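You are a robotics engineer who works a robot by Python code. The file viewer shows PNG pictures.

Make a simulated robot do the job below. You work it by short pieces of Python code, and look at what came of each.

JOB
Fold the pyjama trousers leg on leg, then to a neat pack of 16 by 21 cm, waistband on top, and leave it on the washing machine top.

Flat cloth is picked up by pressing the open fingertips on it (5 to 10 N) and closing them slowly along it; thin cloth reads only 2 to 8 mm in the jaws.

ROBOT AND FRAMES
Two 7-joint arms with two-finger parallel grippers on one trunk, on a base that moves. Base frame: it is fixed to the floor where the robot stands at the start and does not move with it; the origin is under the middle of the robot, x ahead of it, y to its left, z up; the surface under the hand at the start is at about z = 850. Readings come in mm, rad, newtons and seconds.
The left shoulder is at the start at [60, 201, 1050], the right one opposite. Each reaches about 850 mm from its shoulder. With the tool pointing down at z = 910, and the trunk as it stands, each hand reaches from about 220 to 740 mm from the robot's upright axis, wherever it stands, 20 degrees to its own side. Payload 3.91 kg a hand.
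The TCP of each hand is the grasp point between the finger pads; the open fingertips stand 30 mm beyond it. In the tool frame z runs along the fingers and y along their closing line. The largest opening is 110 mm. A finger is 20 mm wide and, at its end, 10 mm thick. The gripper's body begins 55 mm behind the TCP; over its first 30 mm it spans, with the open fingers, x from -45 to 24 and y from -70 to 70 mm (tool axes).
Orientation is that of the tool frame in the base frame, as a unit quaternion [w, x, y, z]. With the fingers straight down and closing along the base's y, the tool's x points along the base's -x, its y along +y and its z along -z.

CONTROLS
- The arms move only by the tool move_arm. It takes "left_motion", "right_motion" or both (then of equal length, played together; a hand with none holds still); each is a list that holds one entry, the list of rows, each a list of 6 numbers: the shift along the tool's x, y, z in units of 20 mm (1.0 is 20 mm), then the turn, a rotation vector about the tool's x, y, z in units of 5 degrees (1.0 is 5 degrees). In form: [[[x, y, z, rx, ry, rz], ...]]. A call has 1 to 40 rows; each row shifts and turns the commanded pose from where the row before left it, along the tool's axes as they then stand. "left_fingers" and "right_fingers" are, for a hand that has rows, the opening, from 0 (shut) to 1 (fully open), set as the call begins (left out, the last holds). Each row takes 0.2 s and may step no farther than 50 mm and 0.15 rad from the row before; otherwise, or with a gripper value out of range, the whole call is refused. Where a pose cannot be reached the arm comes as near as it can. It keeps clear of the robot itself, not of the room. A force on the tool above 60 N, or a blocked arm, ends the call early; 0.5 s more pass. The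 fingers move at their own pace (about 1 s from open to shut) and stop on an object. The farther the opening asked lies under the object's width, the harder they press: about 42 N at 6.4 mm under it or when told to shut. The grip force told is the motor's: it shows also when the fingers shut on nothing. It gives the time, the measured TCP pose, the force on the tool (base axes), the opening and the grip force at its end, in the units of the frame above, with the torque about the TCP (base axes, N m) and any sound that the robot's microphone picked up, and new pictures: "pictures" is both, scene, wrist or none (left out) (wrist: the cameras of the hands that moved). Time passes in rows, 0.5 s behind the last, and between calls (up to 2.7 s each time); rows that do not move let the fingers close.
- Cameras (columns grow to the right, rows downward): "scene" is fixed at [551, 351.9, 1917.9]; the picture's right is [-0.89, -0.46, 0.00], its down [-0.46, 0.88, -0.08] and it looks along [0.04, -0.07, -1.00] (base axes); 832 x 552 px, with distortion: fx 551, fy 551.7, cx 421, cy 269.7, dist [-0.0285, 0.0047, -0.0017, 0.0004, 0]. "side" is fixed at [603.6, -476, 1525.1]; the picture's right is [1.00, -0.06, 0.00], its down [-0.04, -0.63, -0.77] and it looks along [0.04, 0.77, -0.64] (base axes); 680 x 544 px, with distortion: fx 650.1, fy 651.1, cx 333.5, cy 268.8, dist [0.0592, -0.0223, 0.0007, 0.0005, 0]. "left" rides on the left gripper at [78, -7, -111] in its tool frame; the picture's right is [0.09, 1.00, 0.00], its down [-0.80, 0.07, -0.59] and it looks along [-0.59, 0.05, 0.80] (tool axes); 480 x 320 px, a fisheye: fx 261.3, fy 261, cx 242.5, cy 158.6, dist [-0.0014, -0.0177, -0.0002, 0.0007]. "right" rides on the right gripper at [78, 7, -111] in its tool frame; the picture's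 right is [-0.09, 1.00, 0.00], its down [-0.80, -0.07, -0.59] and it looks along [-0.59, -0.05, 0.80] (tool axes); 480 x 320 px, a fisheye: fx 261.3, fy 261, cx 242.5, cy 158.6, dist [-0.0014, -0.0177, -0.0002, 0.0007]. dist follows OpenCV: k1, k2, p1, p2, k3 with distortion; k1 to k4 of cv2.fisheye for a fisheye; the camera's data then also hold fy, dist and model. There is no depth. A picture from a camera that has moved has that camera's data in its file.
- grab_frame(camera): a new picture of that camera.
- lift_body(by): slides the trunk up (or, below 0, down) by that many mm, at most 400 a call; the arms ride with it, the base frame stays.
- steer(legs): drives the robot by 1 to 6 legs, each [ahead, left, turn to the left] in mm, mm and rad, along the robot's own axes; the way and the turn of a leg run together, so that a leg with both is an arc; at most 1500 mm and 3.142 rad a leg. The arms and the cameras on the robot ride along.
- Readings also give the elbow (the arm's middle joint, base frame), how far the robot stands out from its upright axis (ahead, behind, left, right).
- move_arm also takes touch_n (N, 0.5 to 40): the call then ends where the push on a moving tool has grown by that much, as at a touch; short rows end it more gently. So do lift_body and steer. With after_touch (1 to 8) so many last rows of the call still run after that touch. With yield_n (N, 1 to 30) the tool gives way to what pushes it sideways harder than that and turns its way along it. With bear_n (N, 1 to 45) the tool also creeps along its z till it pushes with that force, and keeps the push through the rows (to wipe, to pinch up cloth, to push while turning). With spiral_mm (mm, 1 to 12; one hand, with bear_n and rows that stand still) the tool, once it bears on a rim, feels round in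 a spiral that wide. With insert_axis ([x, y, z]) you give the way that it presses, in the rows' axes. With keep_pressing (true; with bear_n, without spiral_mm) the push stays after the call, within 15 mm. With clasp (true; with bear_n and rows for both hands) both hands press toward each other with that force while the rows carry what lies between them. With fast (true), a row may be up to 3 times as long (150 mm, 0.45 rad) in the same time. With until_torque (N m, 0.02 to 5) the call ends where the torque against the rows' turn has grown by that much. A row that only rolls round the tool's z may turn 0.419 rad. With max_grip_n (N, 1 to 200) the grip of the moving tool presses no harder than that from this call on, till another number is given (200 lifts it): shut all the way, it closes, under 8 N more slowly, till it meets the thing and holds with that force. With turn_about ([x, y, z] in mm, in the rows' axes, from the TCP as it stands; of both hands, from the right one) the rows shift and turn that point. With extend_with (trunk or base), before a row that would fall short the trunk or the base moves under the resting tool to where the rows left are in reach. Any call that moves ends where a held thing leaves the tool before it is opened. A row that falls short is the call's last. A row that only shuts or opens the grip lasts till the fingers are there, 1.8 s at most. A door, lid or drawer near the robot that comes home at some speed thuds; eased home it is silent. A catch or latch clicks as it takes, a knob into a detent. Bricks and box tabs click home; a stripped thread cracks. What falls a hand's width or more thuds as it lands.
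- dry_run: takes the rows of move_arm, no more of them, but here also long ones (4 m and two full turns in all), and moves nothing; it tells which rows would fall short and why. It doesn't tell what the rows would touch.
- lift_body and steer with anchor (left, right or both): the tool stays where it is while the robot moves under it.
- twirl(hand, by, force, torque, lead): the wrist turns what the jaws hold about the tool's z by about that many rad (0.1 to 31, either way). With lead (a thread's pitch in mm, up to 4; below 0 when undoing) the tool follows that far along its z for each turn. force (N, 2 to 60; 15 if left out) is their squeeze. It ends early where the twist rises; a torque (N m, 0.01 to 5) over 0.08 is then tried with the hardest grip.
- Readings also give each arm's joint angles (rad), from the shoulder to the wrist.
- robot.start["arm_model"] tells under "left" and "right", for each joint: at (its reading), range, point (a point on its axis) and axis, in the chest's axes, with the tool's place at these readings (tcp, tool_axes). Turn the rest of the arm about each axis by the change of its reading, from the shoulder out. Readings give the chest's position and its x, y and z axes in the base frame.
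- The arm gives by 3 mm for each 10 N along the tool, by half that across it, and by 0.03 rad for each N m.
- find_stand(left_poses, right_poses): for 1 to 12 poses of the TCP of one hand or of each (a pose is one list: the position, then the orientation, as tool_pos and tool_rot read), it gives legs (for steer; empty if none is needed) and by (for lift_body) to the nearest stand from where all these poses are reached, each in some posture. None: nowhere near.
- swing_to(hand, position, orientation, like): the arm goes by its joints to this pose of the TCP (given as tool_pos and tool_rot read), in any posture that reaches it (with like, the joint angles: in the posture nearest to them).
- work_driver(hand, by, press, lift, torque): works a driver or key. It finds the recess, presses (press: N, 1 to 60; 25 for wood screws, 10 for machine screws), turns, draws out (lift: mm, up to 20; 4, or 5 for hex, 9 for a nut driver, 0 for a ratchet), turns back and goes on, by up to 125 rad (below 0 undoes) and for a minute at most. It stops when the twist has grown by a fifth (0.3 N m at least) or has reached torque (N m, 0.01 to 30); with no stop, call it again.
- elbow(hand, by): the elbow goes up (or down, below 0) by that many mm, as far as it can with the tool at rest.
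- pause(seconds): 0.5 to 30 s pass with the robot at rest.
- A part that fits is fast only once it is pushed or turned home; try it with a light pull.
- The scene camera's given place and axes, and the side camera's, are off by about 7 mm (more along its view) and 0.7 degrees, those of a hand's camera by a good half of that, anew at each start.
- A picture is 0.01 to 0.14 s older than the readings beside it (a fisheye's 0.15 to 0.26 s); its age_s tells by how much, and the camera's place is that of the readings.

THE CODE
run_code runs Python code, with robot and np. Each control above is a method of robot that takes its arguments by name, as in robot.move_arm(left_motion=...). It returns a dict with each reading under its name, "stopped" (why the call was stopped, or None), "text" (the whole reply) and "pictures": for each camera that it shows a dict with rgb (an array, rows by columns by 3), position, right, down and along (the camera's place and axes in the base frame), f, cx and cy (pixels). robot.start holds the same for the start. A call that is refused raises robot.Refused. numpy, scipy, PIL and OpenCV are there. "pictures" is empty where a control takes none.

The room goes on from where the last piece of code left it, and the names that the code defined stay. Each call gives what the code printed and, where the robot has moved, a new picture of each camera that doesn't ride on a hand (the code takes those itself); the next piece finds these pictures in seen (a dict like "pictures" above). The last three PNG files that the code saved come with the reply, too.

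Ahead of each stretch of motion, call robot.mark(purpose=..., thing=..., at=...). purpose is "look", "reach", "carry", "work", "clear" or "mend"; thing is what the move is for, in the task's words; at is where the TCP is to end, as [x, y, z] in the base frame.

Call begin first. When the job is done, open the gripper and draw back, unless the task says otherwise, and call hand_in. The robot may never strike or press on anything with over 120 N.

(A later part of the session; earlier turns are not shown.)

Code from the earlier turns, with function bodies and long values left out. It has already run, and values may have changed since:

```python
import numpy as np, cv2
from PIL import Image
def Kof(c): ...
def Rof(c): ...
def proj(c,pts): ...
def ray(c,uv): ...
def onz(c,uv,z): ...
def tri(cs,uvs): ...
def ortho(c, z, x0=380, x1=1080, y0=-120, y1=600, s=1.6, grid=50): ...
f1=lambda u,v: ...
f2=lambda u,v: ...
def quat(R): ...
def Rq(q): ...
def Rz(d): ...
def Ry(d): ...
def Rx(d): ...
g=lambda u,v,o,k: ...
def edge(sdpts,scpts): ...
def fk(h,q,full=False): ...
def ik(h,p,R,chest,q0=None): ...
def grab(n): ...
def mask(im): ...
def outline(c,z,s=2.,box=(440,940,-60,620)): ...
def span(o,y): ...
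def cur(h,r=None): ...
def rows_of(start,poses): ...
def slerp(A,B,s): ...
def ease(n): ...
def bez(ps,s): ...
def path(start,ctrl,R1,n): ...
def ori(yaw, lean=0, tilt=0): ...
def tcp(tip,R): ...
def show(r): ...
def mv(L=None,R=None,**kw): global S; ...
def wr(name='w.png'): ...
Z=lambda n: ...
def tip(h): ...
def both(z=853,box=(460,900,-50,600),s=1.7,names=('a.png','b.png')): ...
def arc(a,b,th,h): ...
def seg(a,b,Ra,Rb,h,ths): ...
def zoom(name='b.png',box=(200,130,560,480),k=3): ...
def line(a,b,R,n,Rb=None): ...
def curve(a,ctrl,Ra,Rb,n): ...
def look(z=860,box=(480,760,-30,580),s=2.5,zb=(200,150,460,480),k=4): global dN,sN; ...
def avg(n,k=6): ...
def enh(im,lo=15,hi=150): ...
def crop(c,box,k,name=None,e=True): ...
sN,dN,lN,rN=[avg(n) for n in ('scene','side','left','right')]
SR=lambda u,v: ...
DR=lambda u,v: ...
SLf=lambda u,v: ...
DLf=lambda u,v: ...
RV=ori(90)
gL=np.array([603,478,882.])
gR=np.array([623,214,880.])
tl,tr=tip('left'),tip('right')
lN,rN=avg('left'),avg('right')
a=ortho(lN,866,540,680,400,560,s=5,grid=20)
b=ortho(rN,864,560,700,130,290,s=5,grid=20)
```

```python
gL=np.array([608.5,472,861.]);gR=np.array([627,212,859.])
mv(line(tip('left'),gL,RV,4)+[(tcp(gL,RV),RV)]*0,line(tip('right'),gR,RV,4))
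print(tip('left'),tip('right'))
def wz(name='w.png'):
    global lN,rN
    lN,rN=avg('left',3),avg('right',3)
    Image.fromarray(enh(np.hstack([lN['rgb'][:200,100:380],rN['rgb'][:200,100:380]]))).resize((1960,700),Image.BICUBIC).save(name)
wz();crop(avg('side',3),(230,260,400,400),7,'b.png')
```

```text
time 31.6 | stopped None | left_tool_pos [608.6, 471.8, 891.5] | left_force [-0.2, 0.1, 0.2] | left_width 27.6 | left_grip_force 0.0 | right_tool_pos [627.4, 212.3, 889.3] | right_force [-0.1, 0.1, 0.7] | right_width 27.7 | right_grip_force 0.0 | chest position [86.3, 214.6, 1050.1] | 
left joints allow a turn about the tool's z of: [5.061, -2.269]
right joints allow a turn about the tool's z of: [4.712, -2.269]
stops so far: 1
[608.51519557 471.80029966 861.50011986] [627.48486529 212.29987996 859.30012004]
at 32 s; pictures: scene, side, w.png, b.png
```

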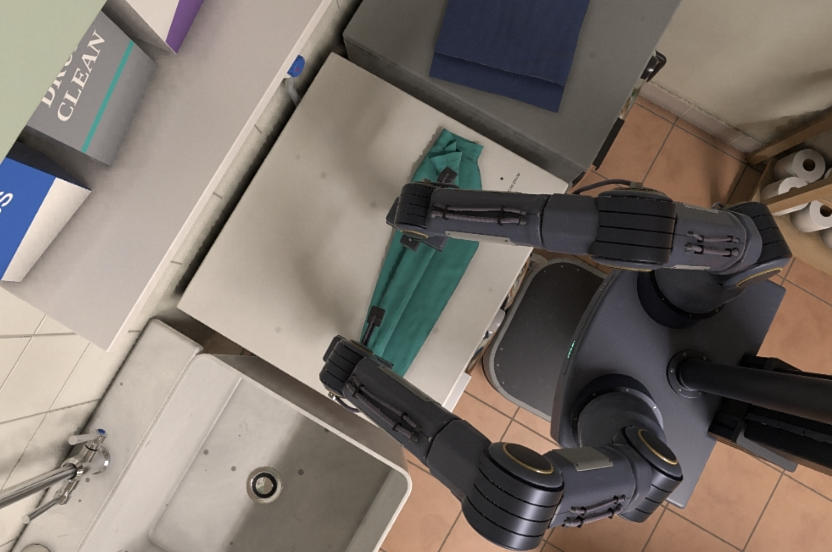

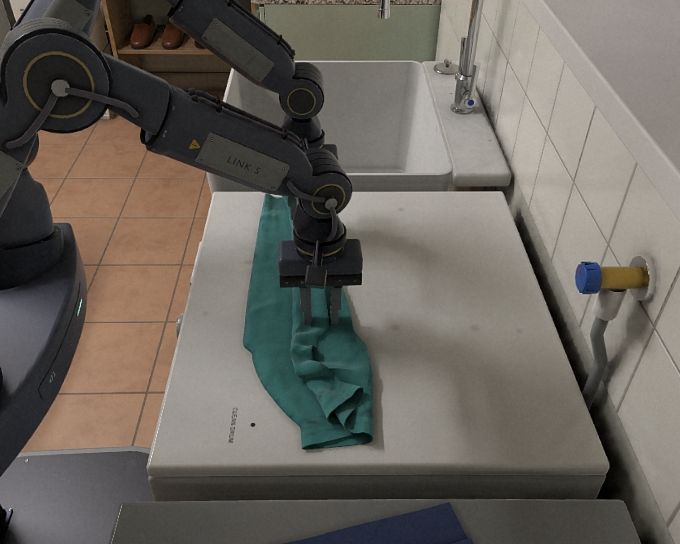

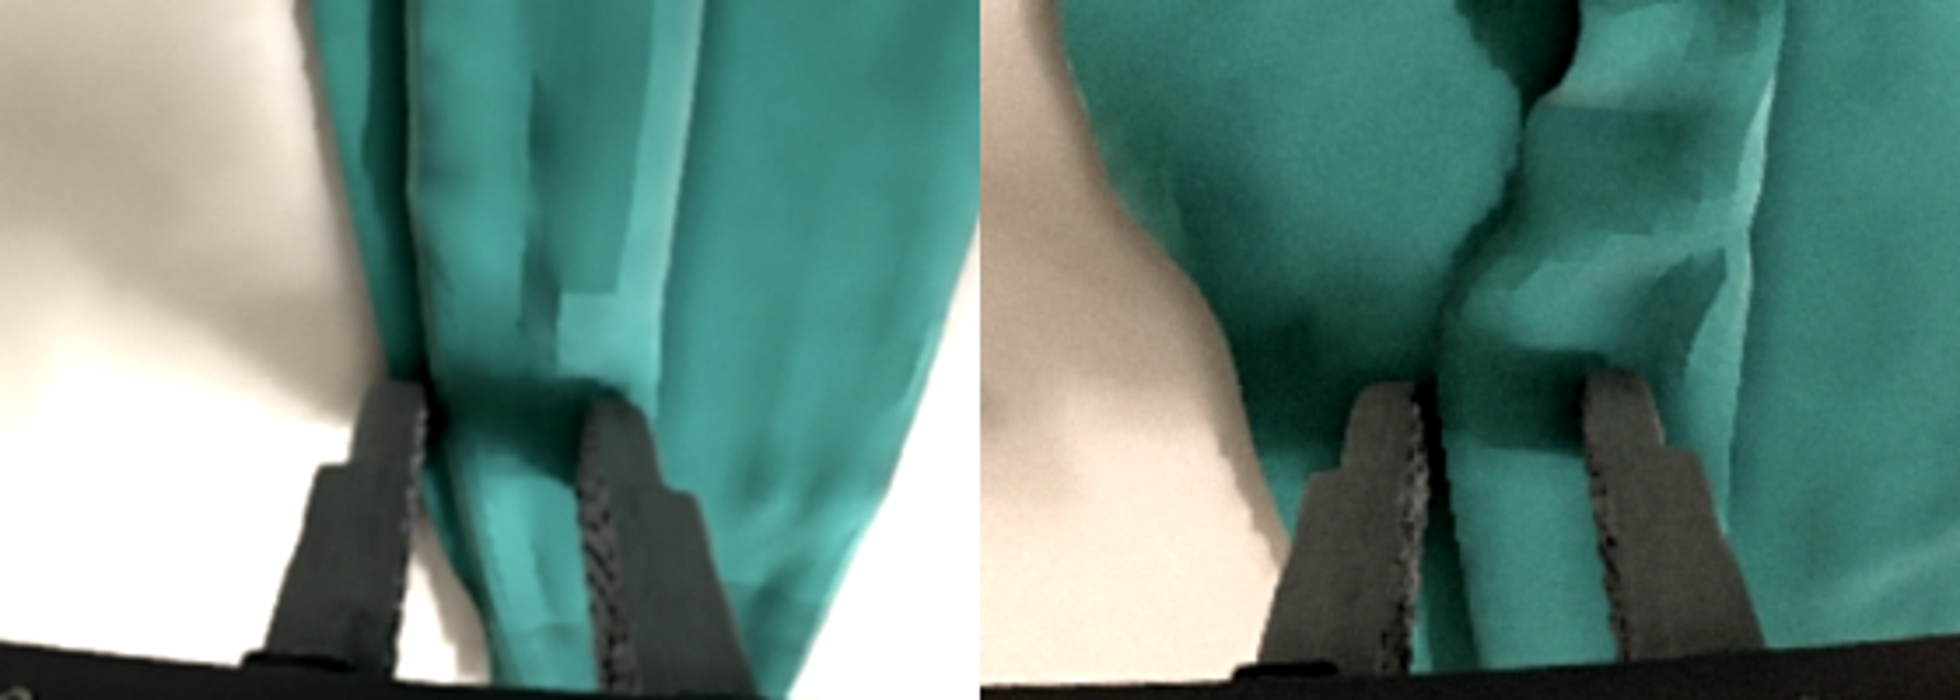

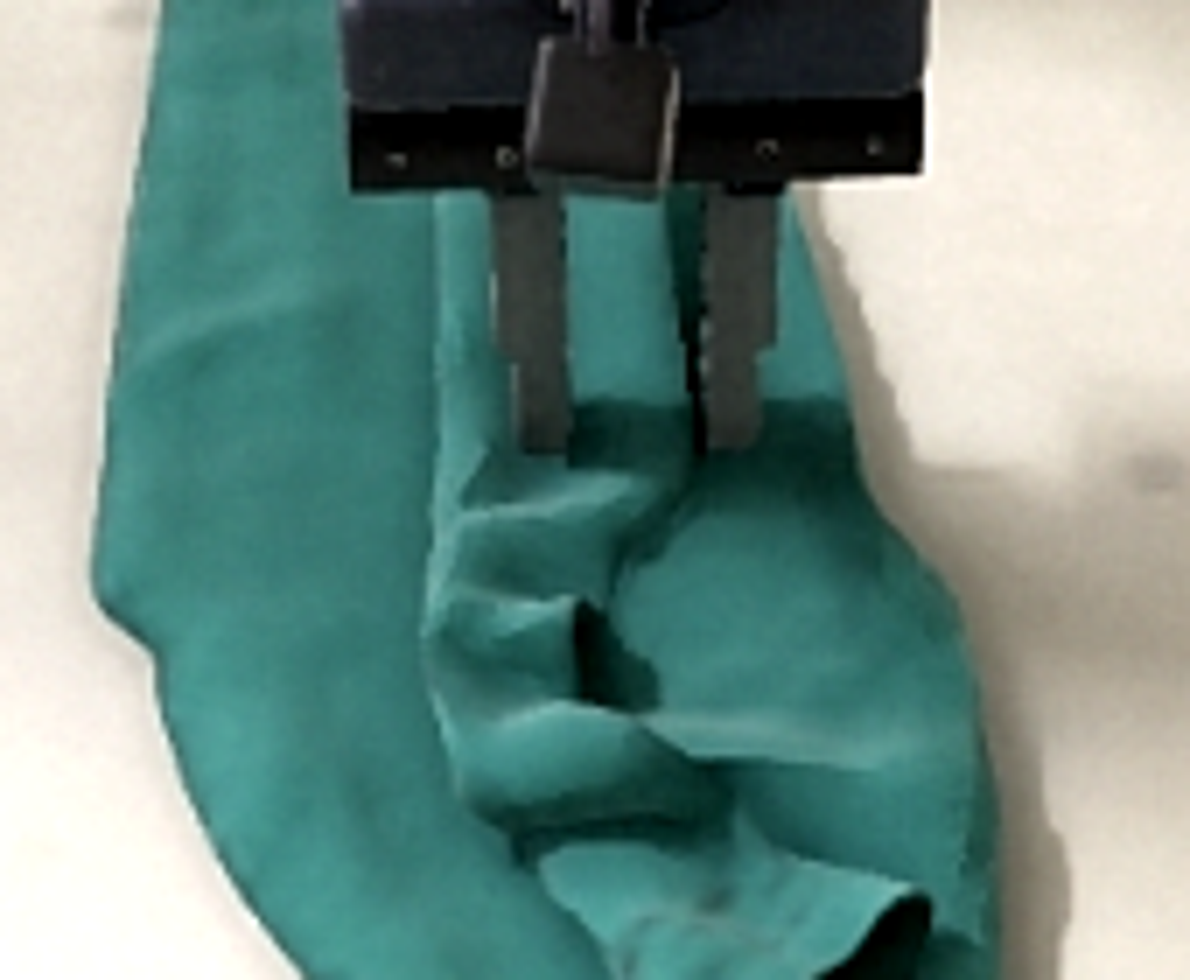

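```python
rl=[[[0,a/20,b/20,0,0,0] for a,b in ((6,1.5),(4,0),(0,0),(0,0))]]
rr=[[[0,a/20,b/20,0,0,0] for a,b in ((6,0.3),(4,0),(0,0),(0,0))]]
S=robot.move_arm(left_motion=rl,right_motion=rr,left_fingers=0,right_fingers=0);show(S)
print(tip('left'),tip('right'))
wz();crop(avg('side',3),(230,260,400,400),7,'b.png')
```

```text
time 33.0 | stopped None | left_tool_pos [599.0, 472.0, 889.9] | left_force [-0.3, -0.2, 0.3] | left_width 3.7 | left_grip_force 42.2 | right_tool_pos [617.2, 212.7, 889.4] | right_force [-0.4, 0.1, 0.9] | right_width 2.8 | right_grip_force 40.7 | chest position [86.1, 214.4, 1050.1] | 
left joints allow a turn about the tool's z of: [5.236, -2.094]
right joints allow a turn about the tool's z of: [4.712, -2.269]
stops so far: 1
[599.  472.  859.9] [617.19987996 212.61513471 859.40012004]
at 33 s; pictures: scene, side, w.png, b.png
```

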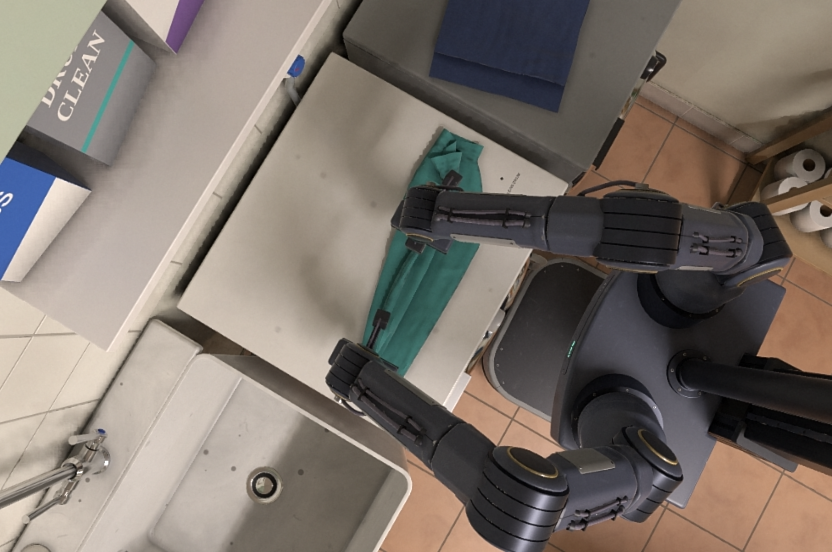

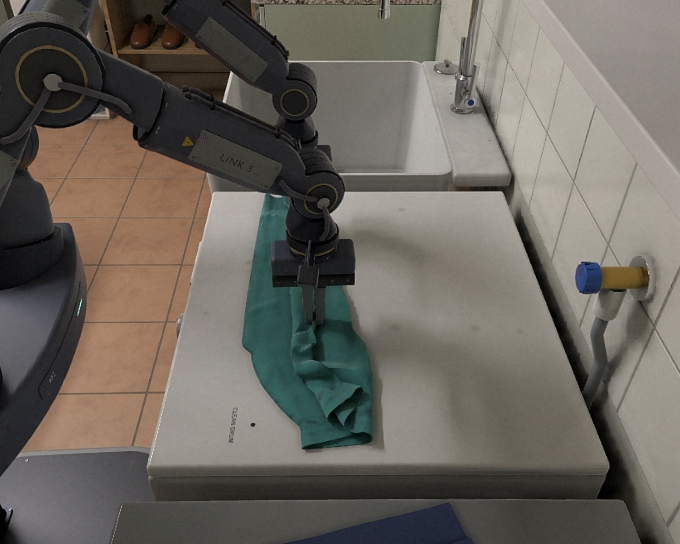

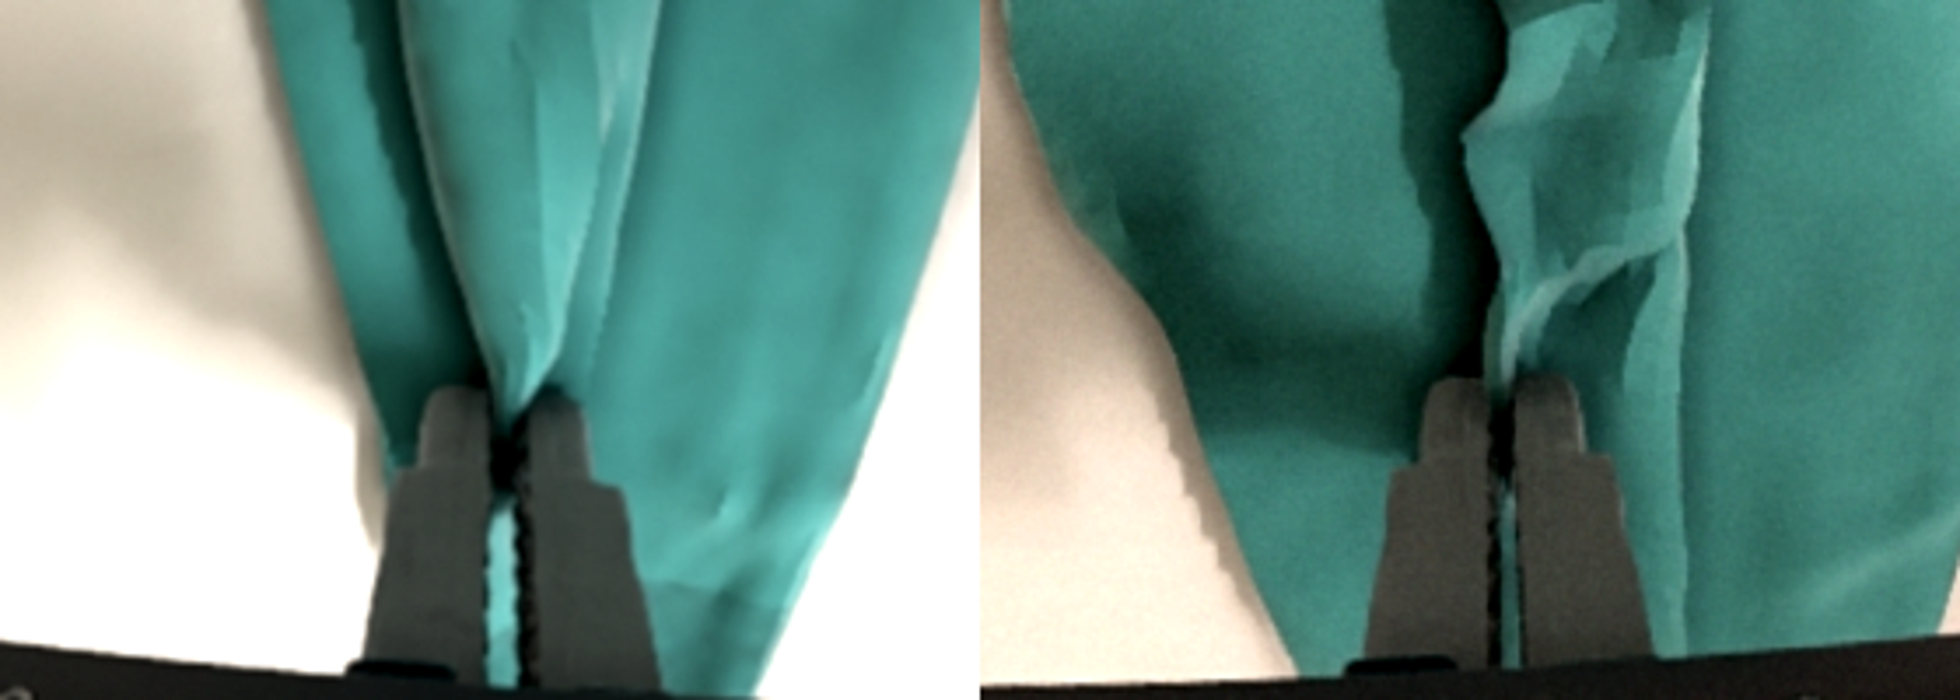

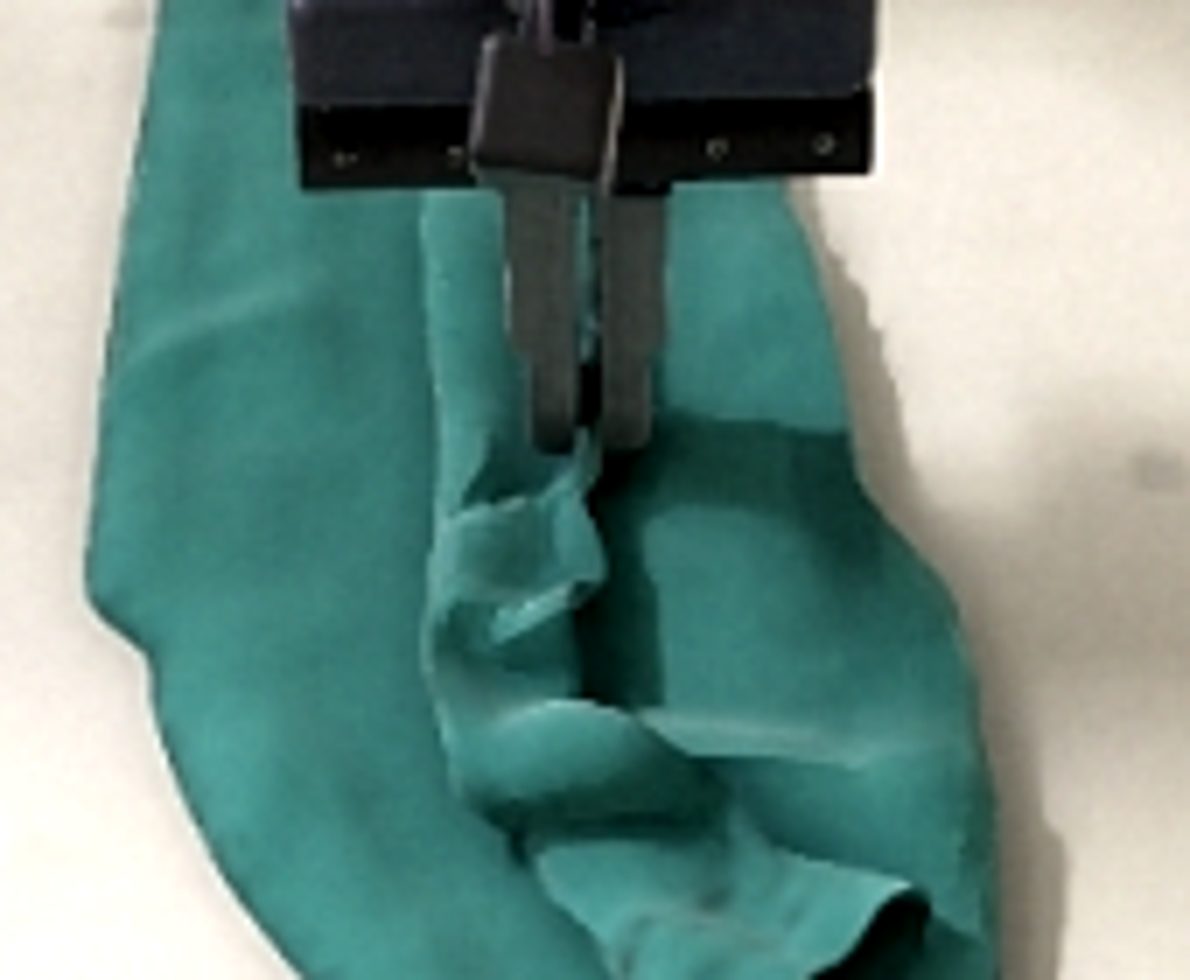

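```python
RT=ori(90,0,35)
tl,tr=tip('left'),tip('right')
eL=np.array([551,471,866.]);eR=np.array([539,211,865.])
pl=curve(tl,[[596,472,900],[572,472,898],eL],RV,RT,10);pr=curve(tr,[[606,212,918],[575,212,912],eR],RV,RT,10)
robot.mark(purpose="mend",thing="pyjama trousers, open turned-back edge",at=tcp(eR,RT).round().tolist())
mv(pl,pr);print(tip('left'),tip('right'))
look();wz()
```

```text
time 35.6 | stopped None | left_tool_pos [533.5, 470.7, 891.0] | left_force [0.1, -0.2, 0.2] | left_width 3.6 | left_grip_force 41.9 | right_tool_pos [521.8, 210.1, 889.1] | right_force [0.2, 0.3, -1.0] | right_width 2.7 | right_grip_force 39.3 | chest position [85.3, 214.5, 1049.9] | 
left joints allow a turn about the tool's z of: [2.618, -4.014]
right joints allow a turn about the tool's z of: [5.411, -4.887]
stops so far: 1
[550.69610003 470.67228593 866.41762063] [539.07269908 210.22135386 864.57166659]
at 36 s; pictures: scene, side, c.png, b.png, w.png
```

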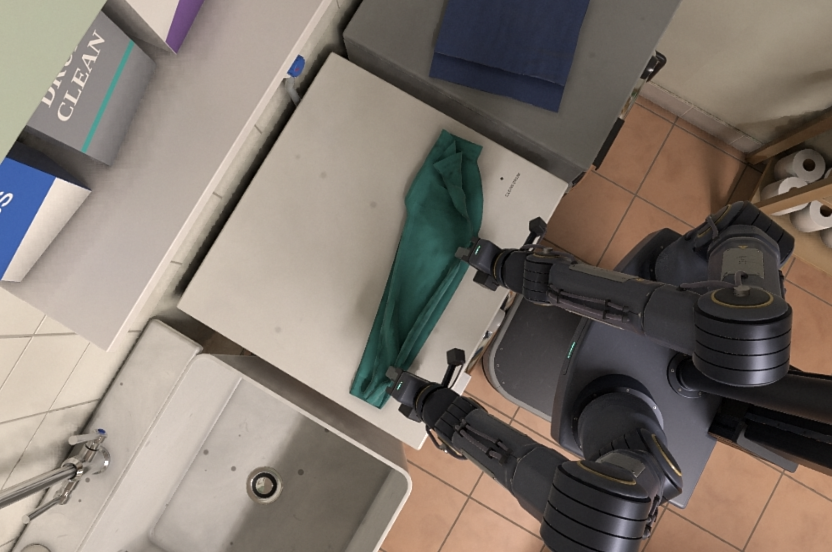

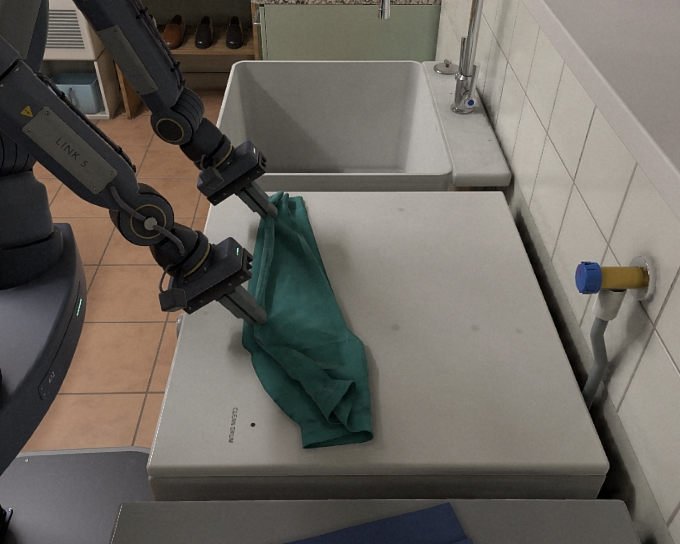

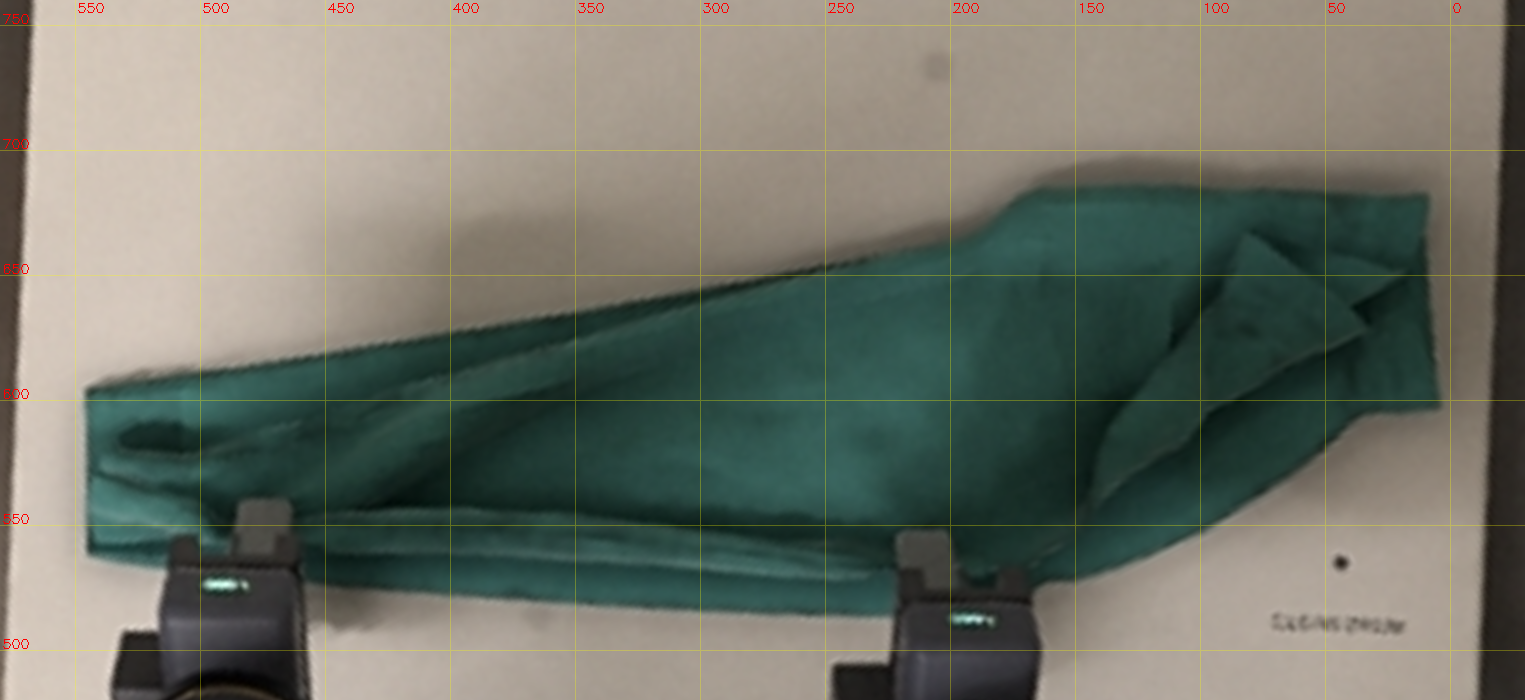

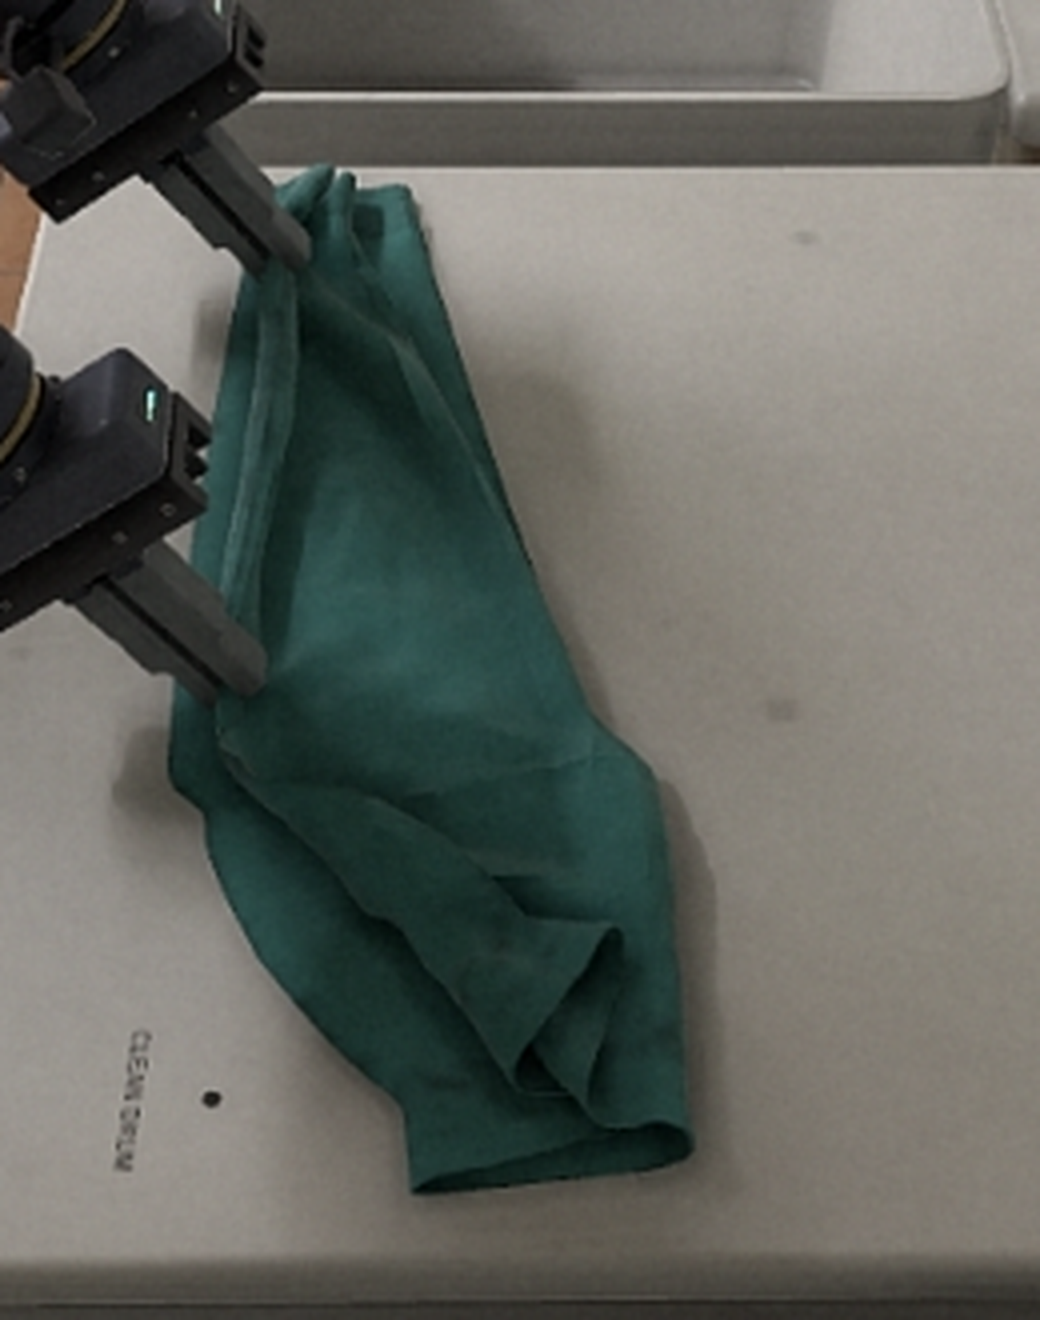

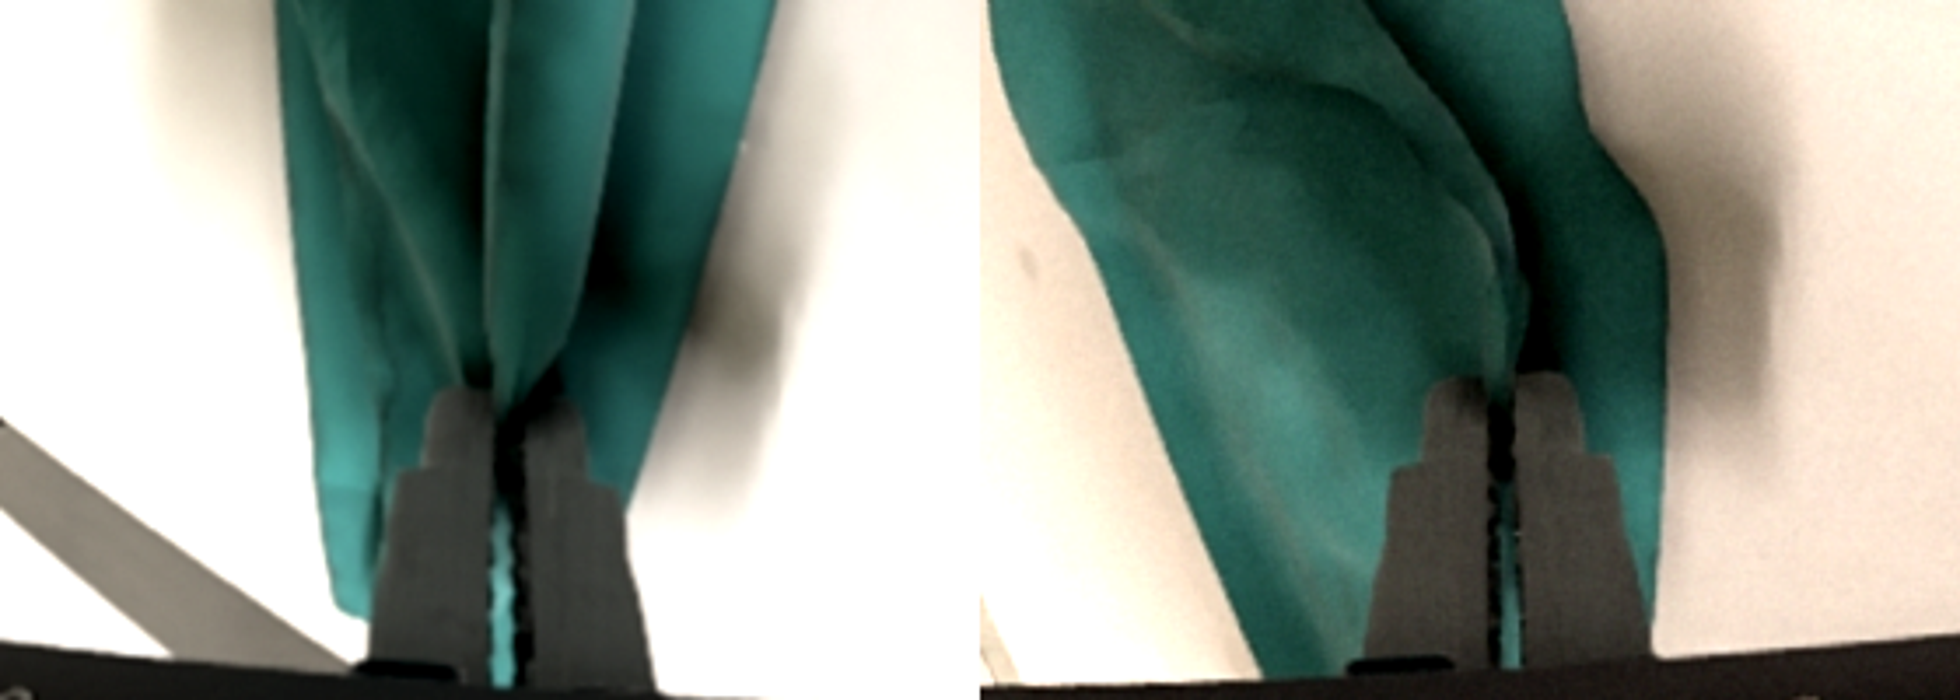

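```python
tl,tr=tip('left'),tip('right')
RM=ori(90,0,12)
def way(pts):
    return [(tcp(p,R),R) for p,R in pts]
def O_(t): return ori(90,0,t)
pl=way([(tl+[0,0,1],O_(33)),([549,471,866],O_(26)),([544,471,864],O_(19)),([535,471,862],O_(13)),([524,471,861],O_(9)),([514,471,862],O_(7)),([505,473,872],O_(6)),([500,478,895],O_(5)),([498,482,915],O_(5)),([498,484,922],O_(5))])
pr=way([(tr+[0,0,1],O_(33)),([537,210,865],O_(26)),([532,210,862],O_(19)),([523,210,860],O_(13)),([512,210,859],O_(9)),([502,210,860],O_(7)),([494,208,871],O_(6)),([494,200,895],O_(5)),([498,190,915],O_(5)),([500,186,922],O_(5))])
robot.mark(purpose="clear",thing="pyjama trousers",at=pr[-1][0].round().tolist())
mv(pl,pr,left_fingers=0.15,right_fingers=0.15)
look();wz()
```

```text
time 38.6 | stopped None | left_tool_pos [495.0, 484.0, 951.8] | left_force [0.0, 0.2, -0.1] | left_width 16.6 | left_grip_force 0.1 | right_tool_pos [497.6, 186.4, 951.4] | right_force [-0.1, -0.1, -0.1] | right_width 16.7 | right_grip_force 0.1 | chest position [85.4, 214.5, 1049.8] | 
left joints allow a turn about the tool's z of: [5.061, -2.443]
right joints allow a turn about the tool's z of: [4.887, -2.618]
stops so far: 1
at 39 s; pictures: scene, side, c.png, b.png, w.png
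```

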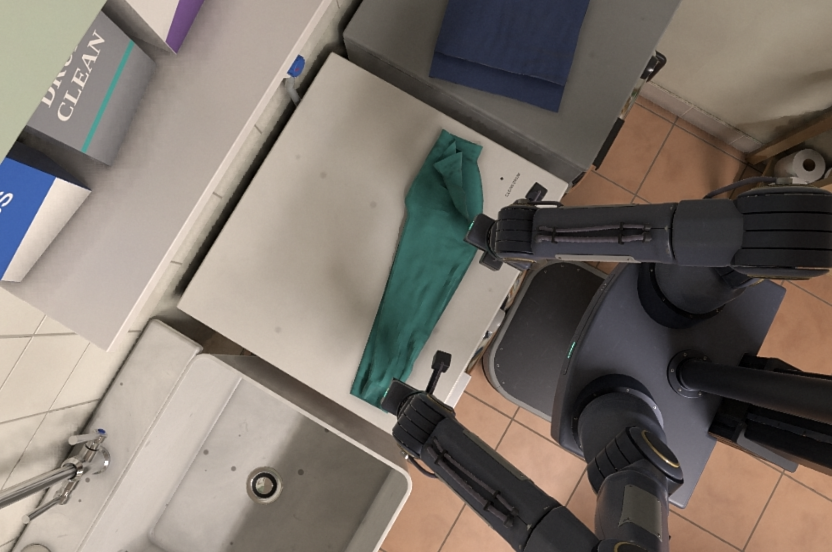

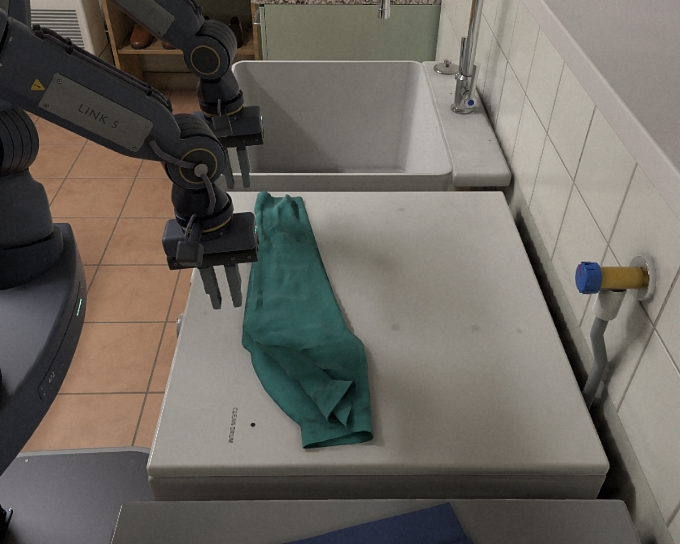

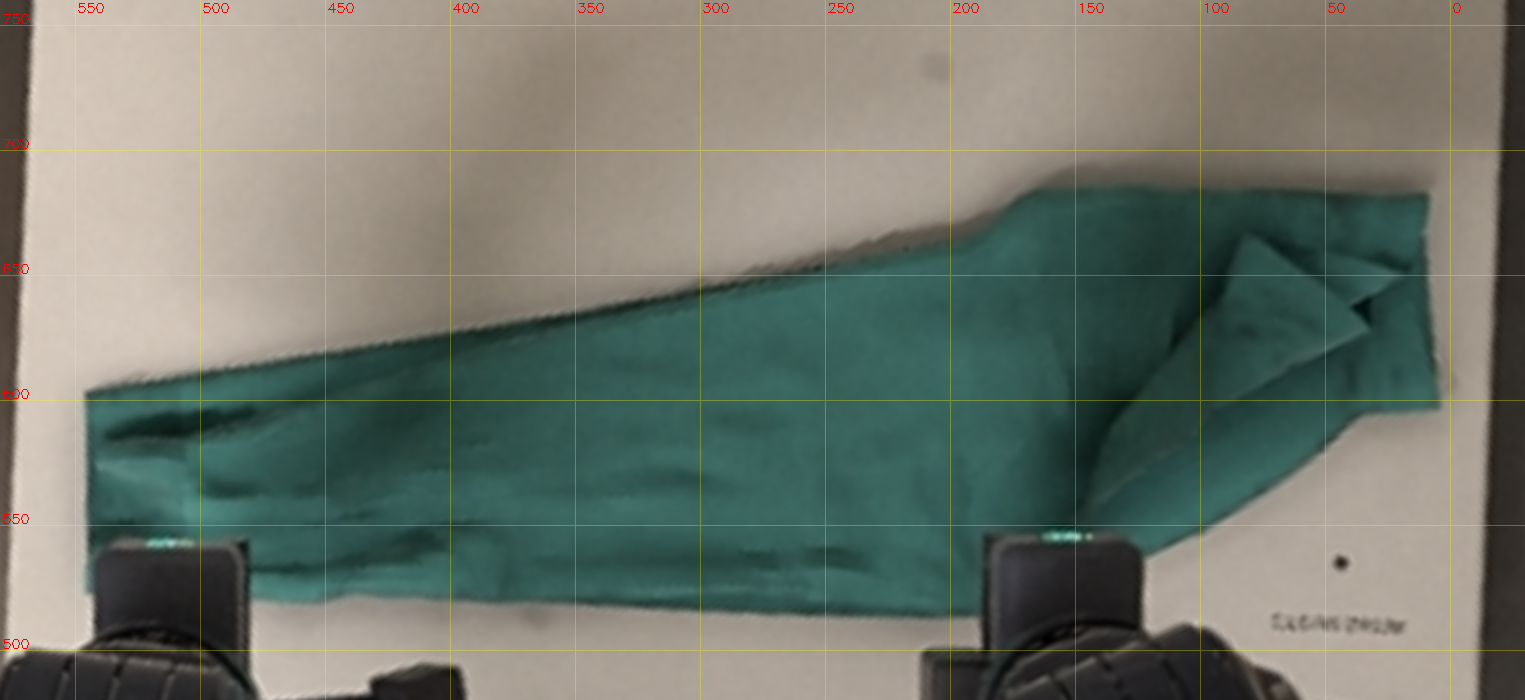

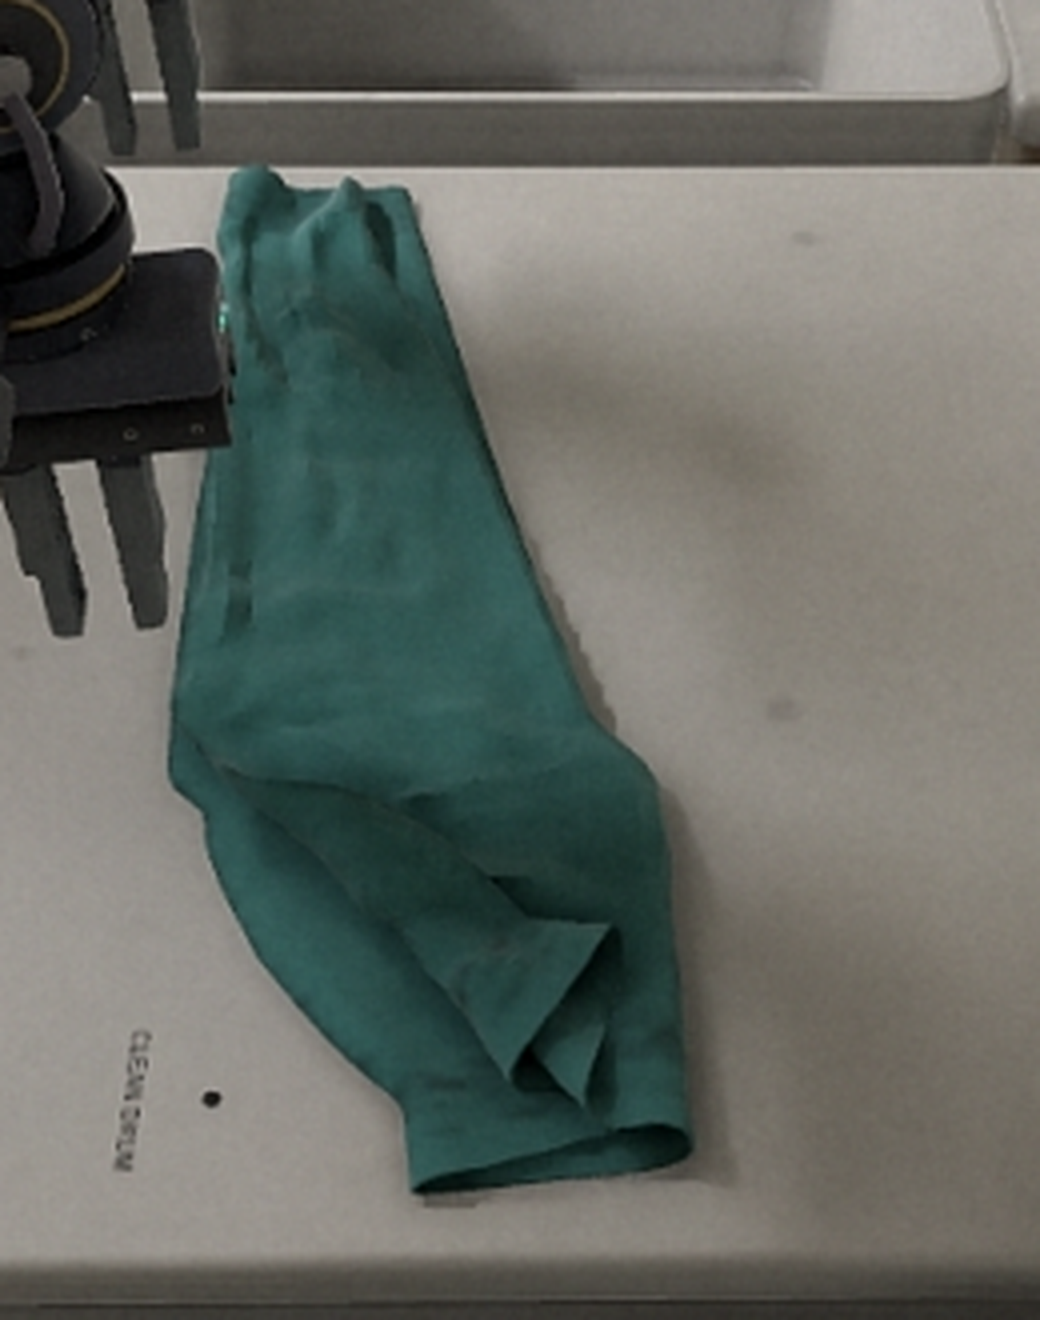

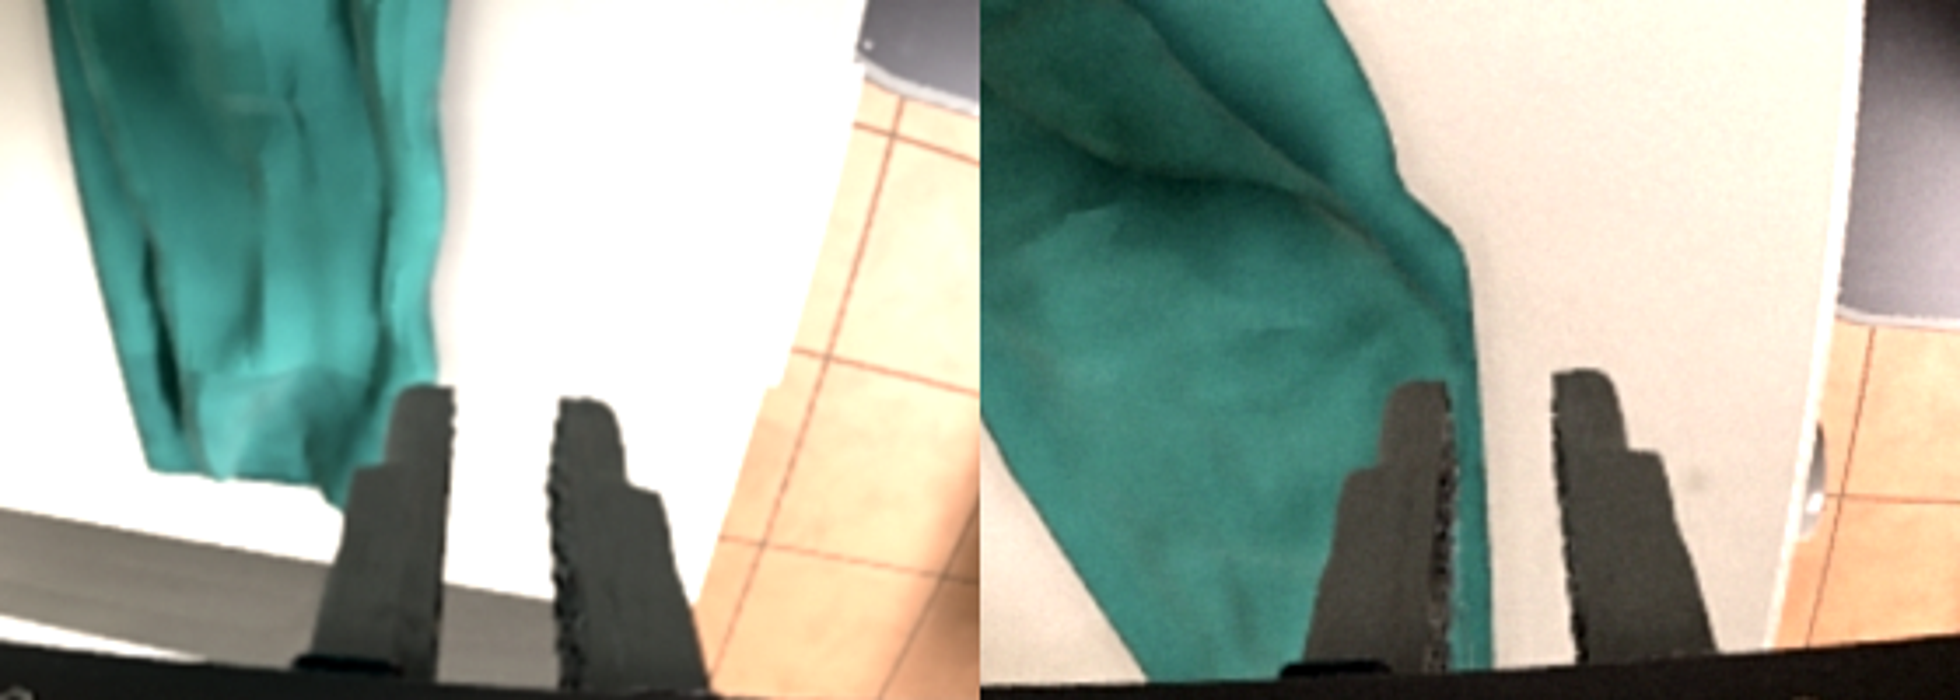

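```python
RW=ori(127);RC=ori(0,0,8)
gR=np.array([655.5,78,886.]);gL=np.array([562,536,890.])
tl,tr=tip('left'),tip('right')
pl=curve(tl,[gL+[-10,-10,40],gL],cur('left')[1],RC,17);pr=curve(tr,[gR+[-30,20,45],gR],cur('right')[1],RW,17)
robot.mark(purpose="mend",thing="pyjama trousers, turned-back waist corner",at=tcp(gR,RW).round().tolist())
mv(pl,pr,left_fingers=34/110,right_fingers=28/110)
print(tip('left'),tip('right'))
rPrev=rN;wz()
a=ortho(lN,860,490,630,460,620,s=5,grid=20);b=ortho(rN,868,580,720,0,160,s=5,grid=20)
Image.fromarray(enh(np.hstack([a,b]))).save('a.png')
dP=dN;dN=avg('side',3);crop(dN,(270,300,420,460),7,'b.png')
```

```text
time 42.5 | stopped None | left_tool_pos [562.4, 539.3, 919.2] | left_force [-0.1, 0.1, 0.1] | left_width 33.6 | left_grip_force 0.1 | right_tool_pos [655.7, 78.2, 915.4] | right_force [0.0, 0.2, 0.0] | right_width 27.7 | right_grip_force 0.0 | chest position [86.3, 214.4, 1050.3] | 
left joints allow a turn about the tool's z of: [3.316, -4.014]
right joints allow a turn about the tool's z of: [5.76, -1.222]
stops so far: 1
[562.22045013 535.29005299 889.46974459] [655.48550318  78.1726034  885.40077933]
at 42 s; pictures: scene, side, w.png, a.png, b.png
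```

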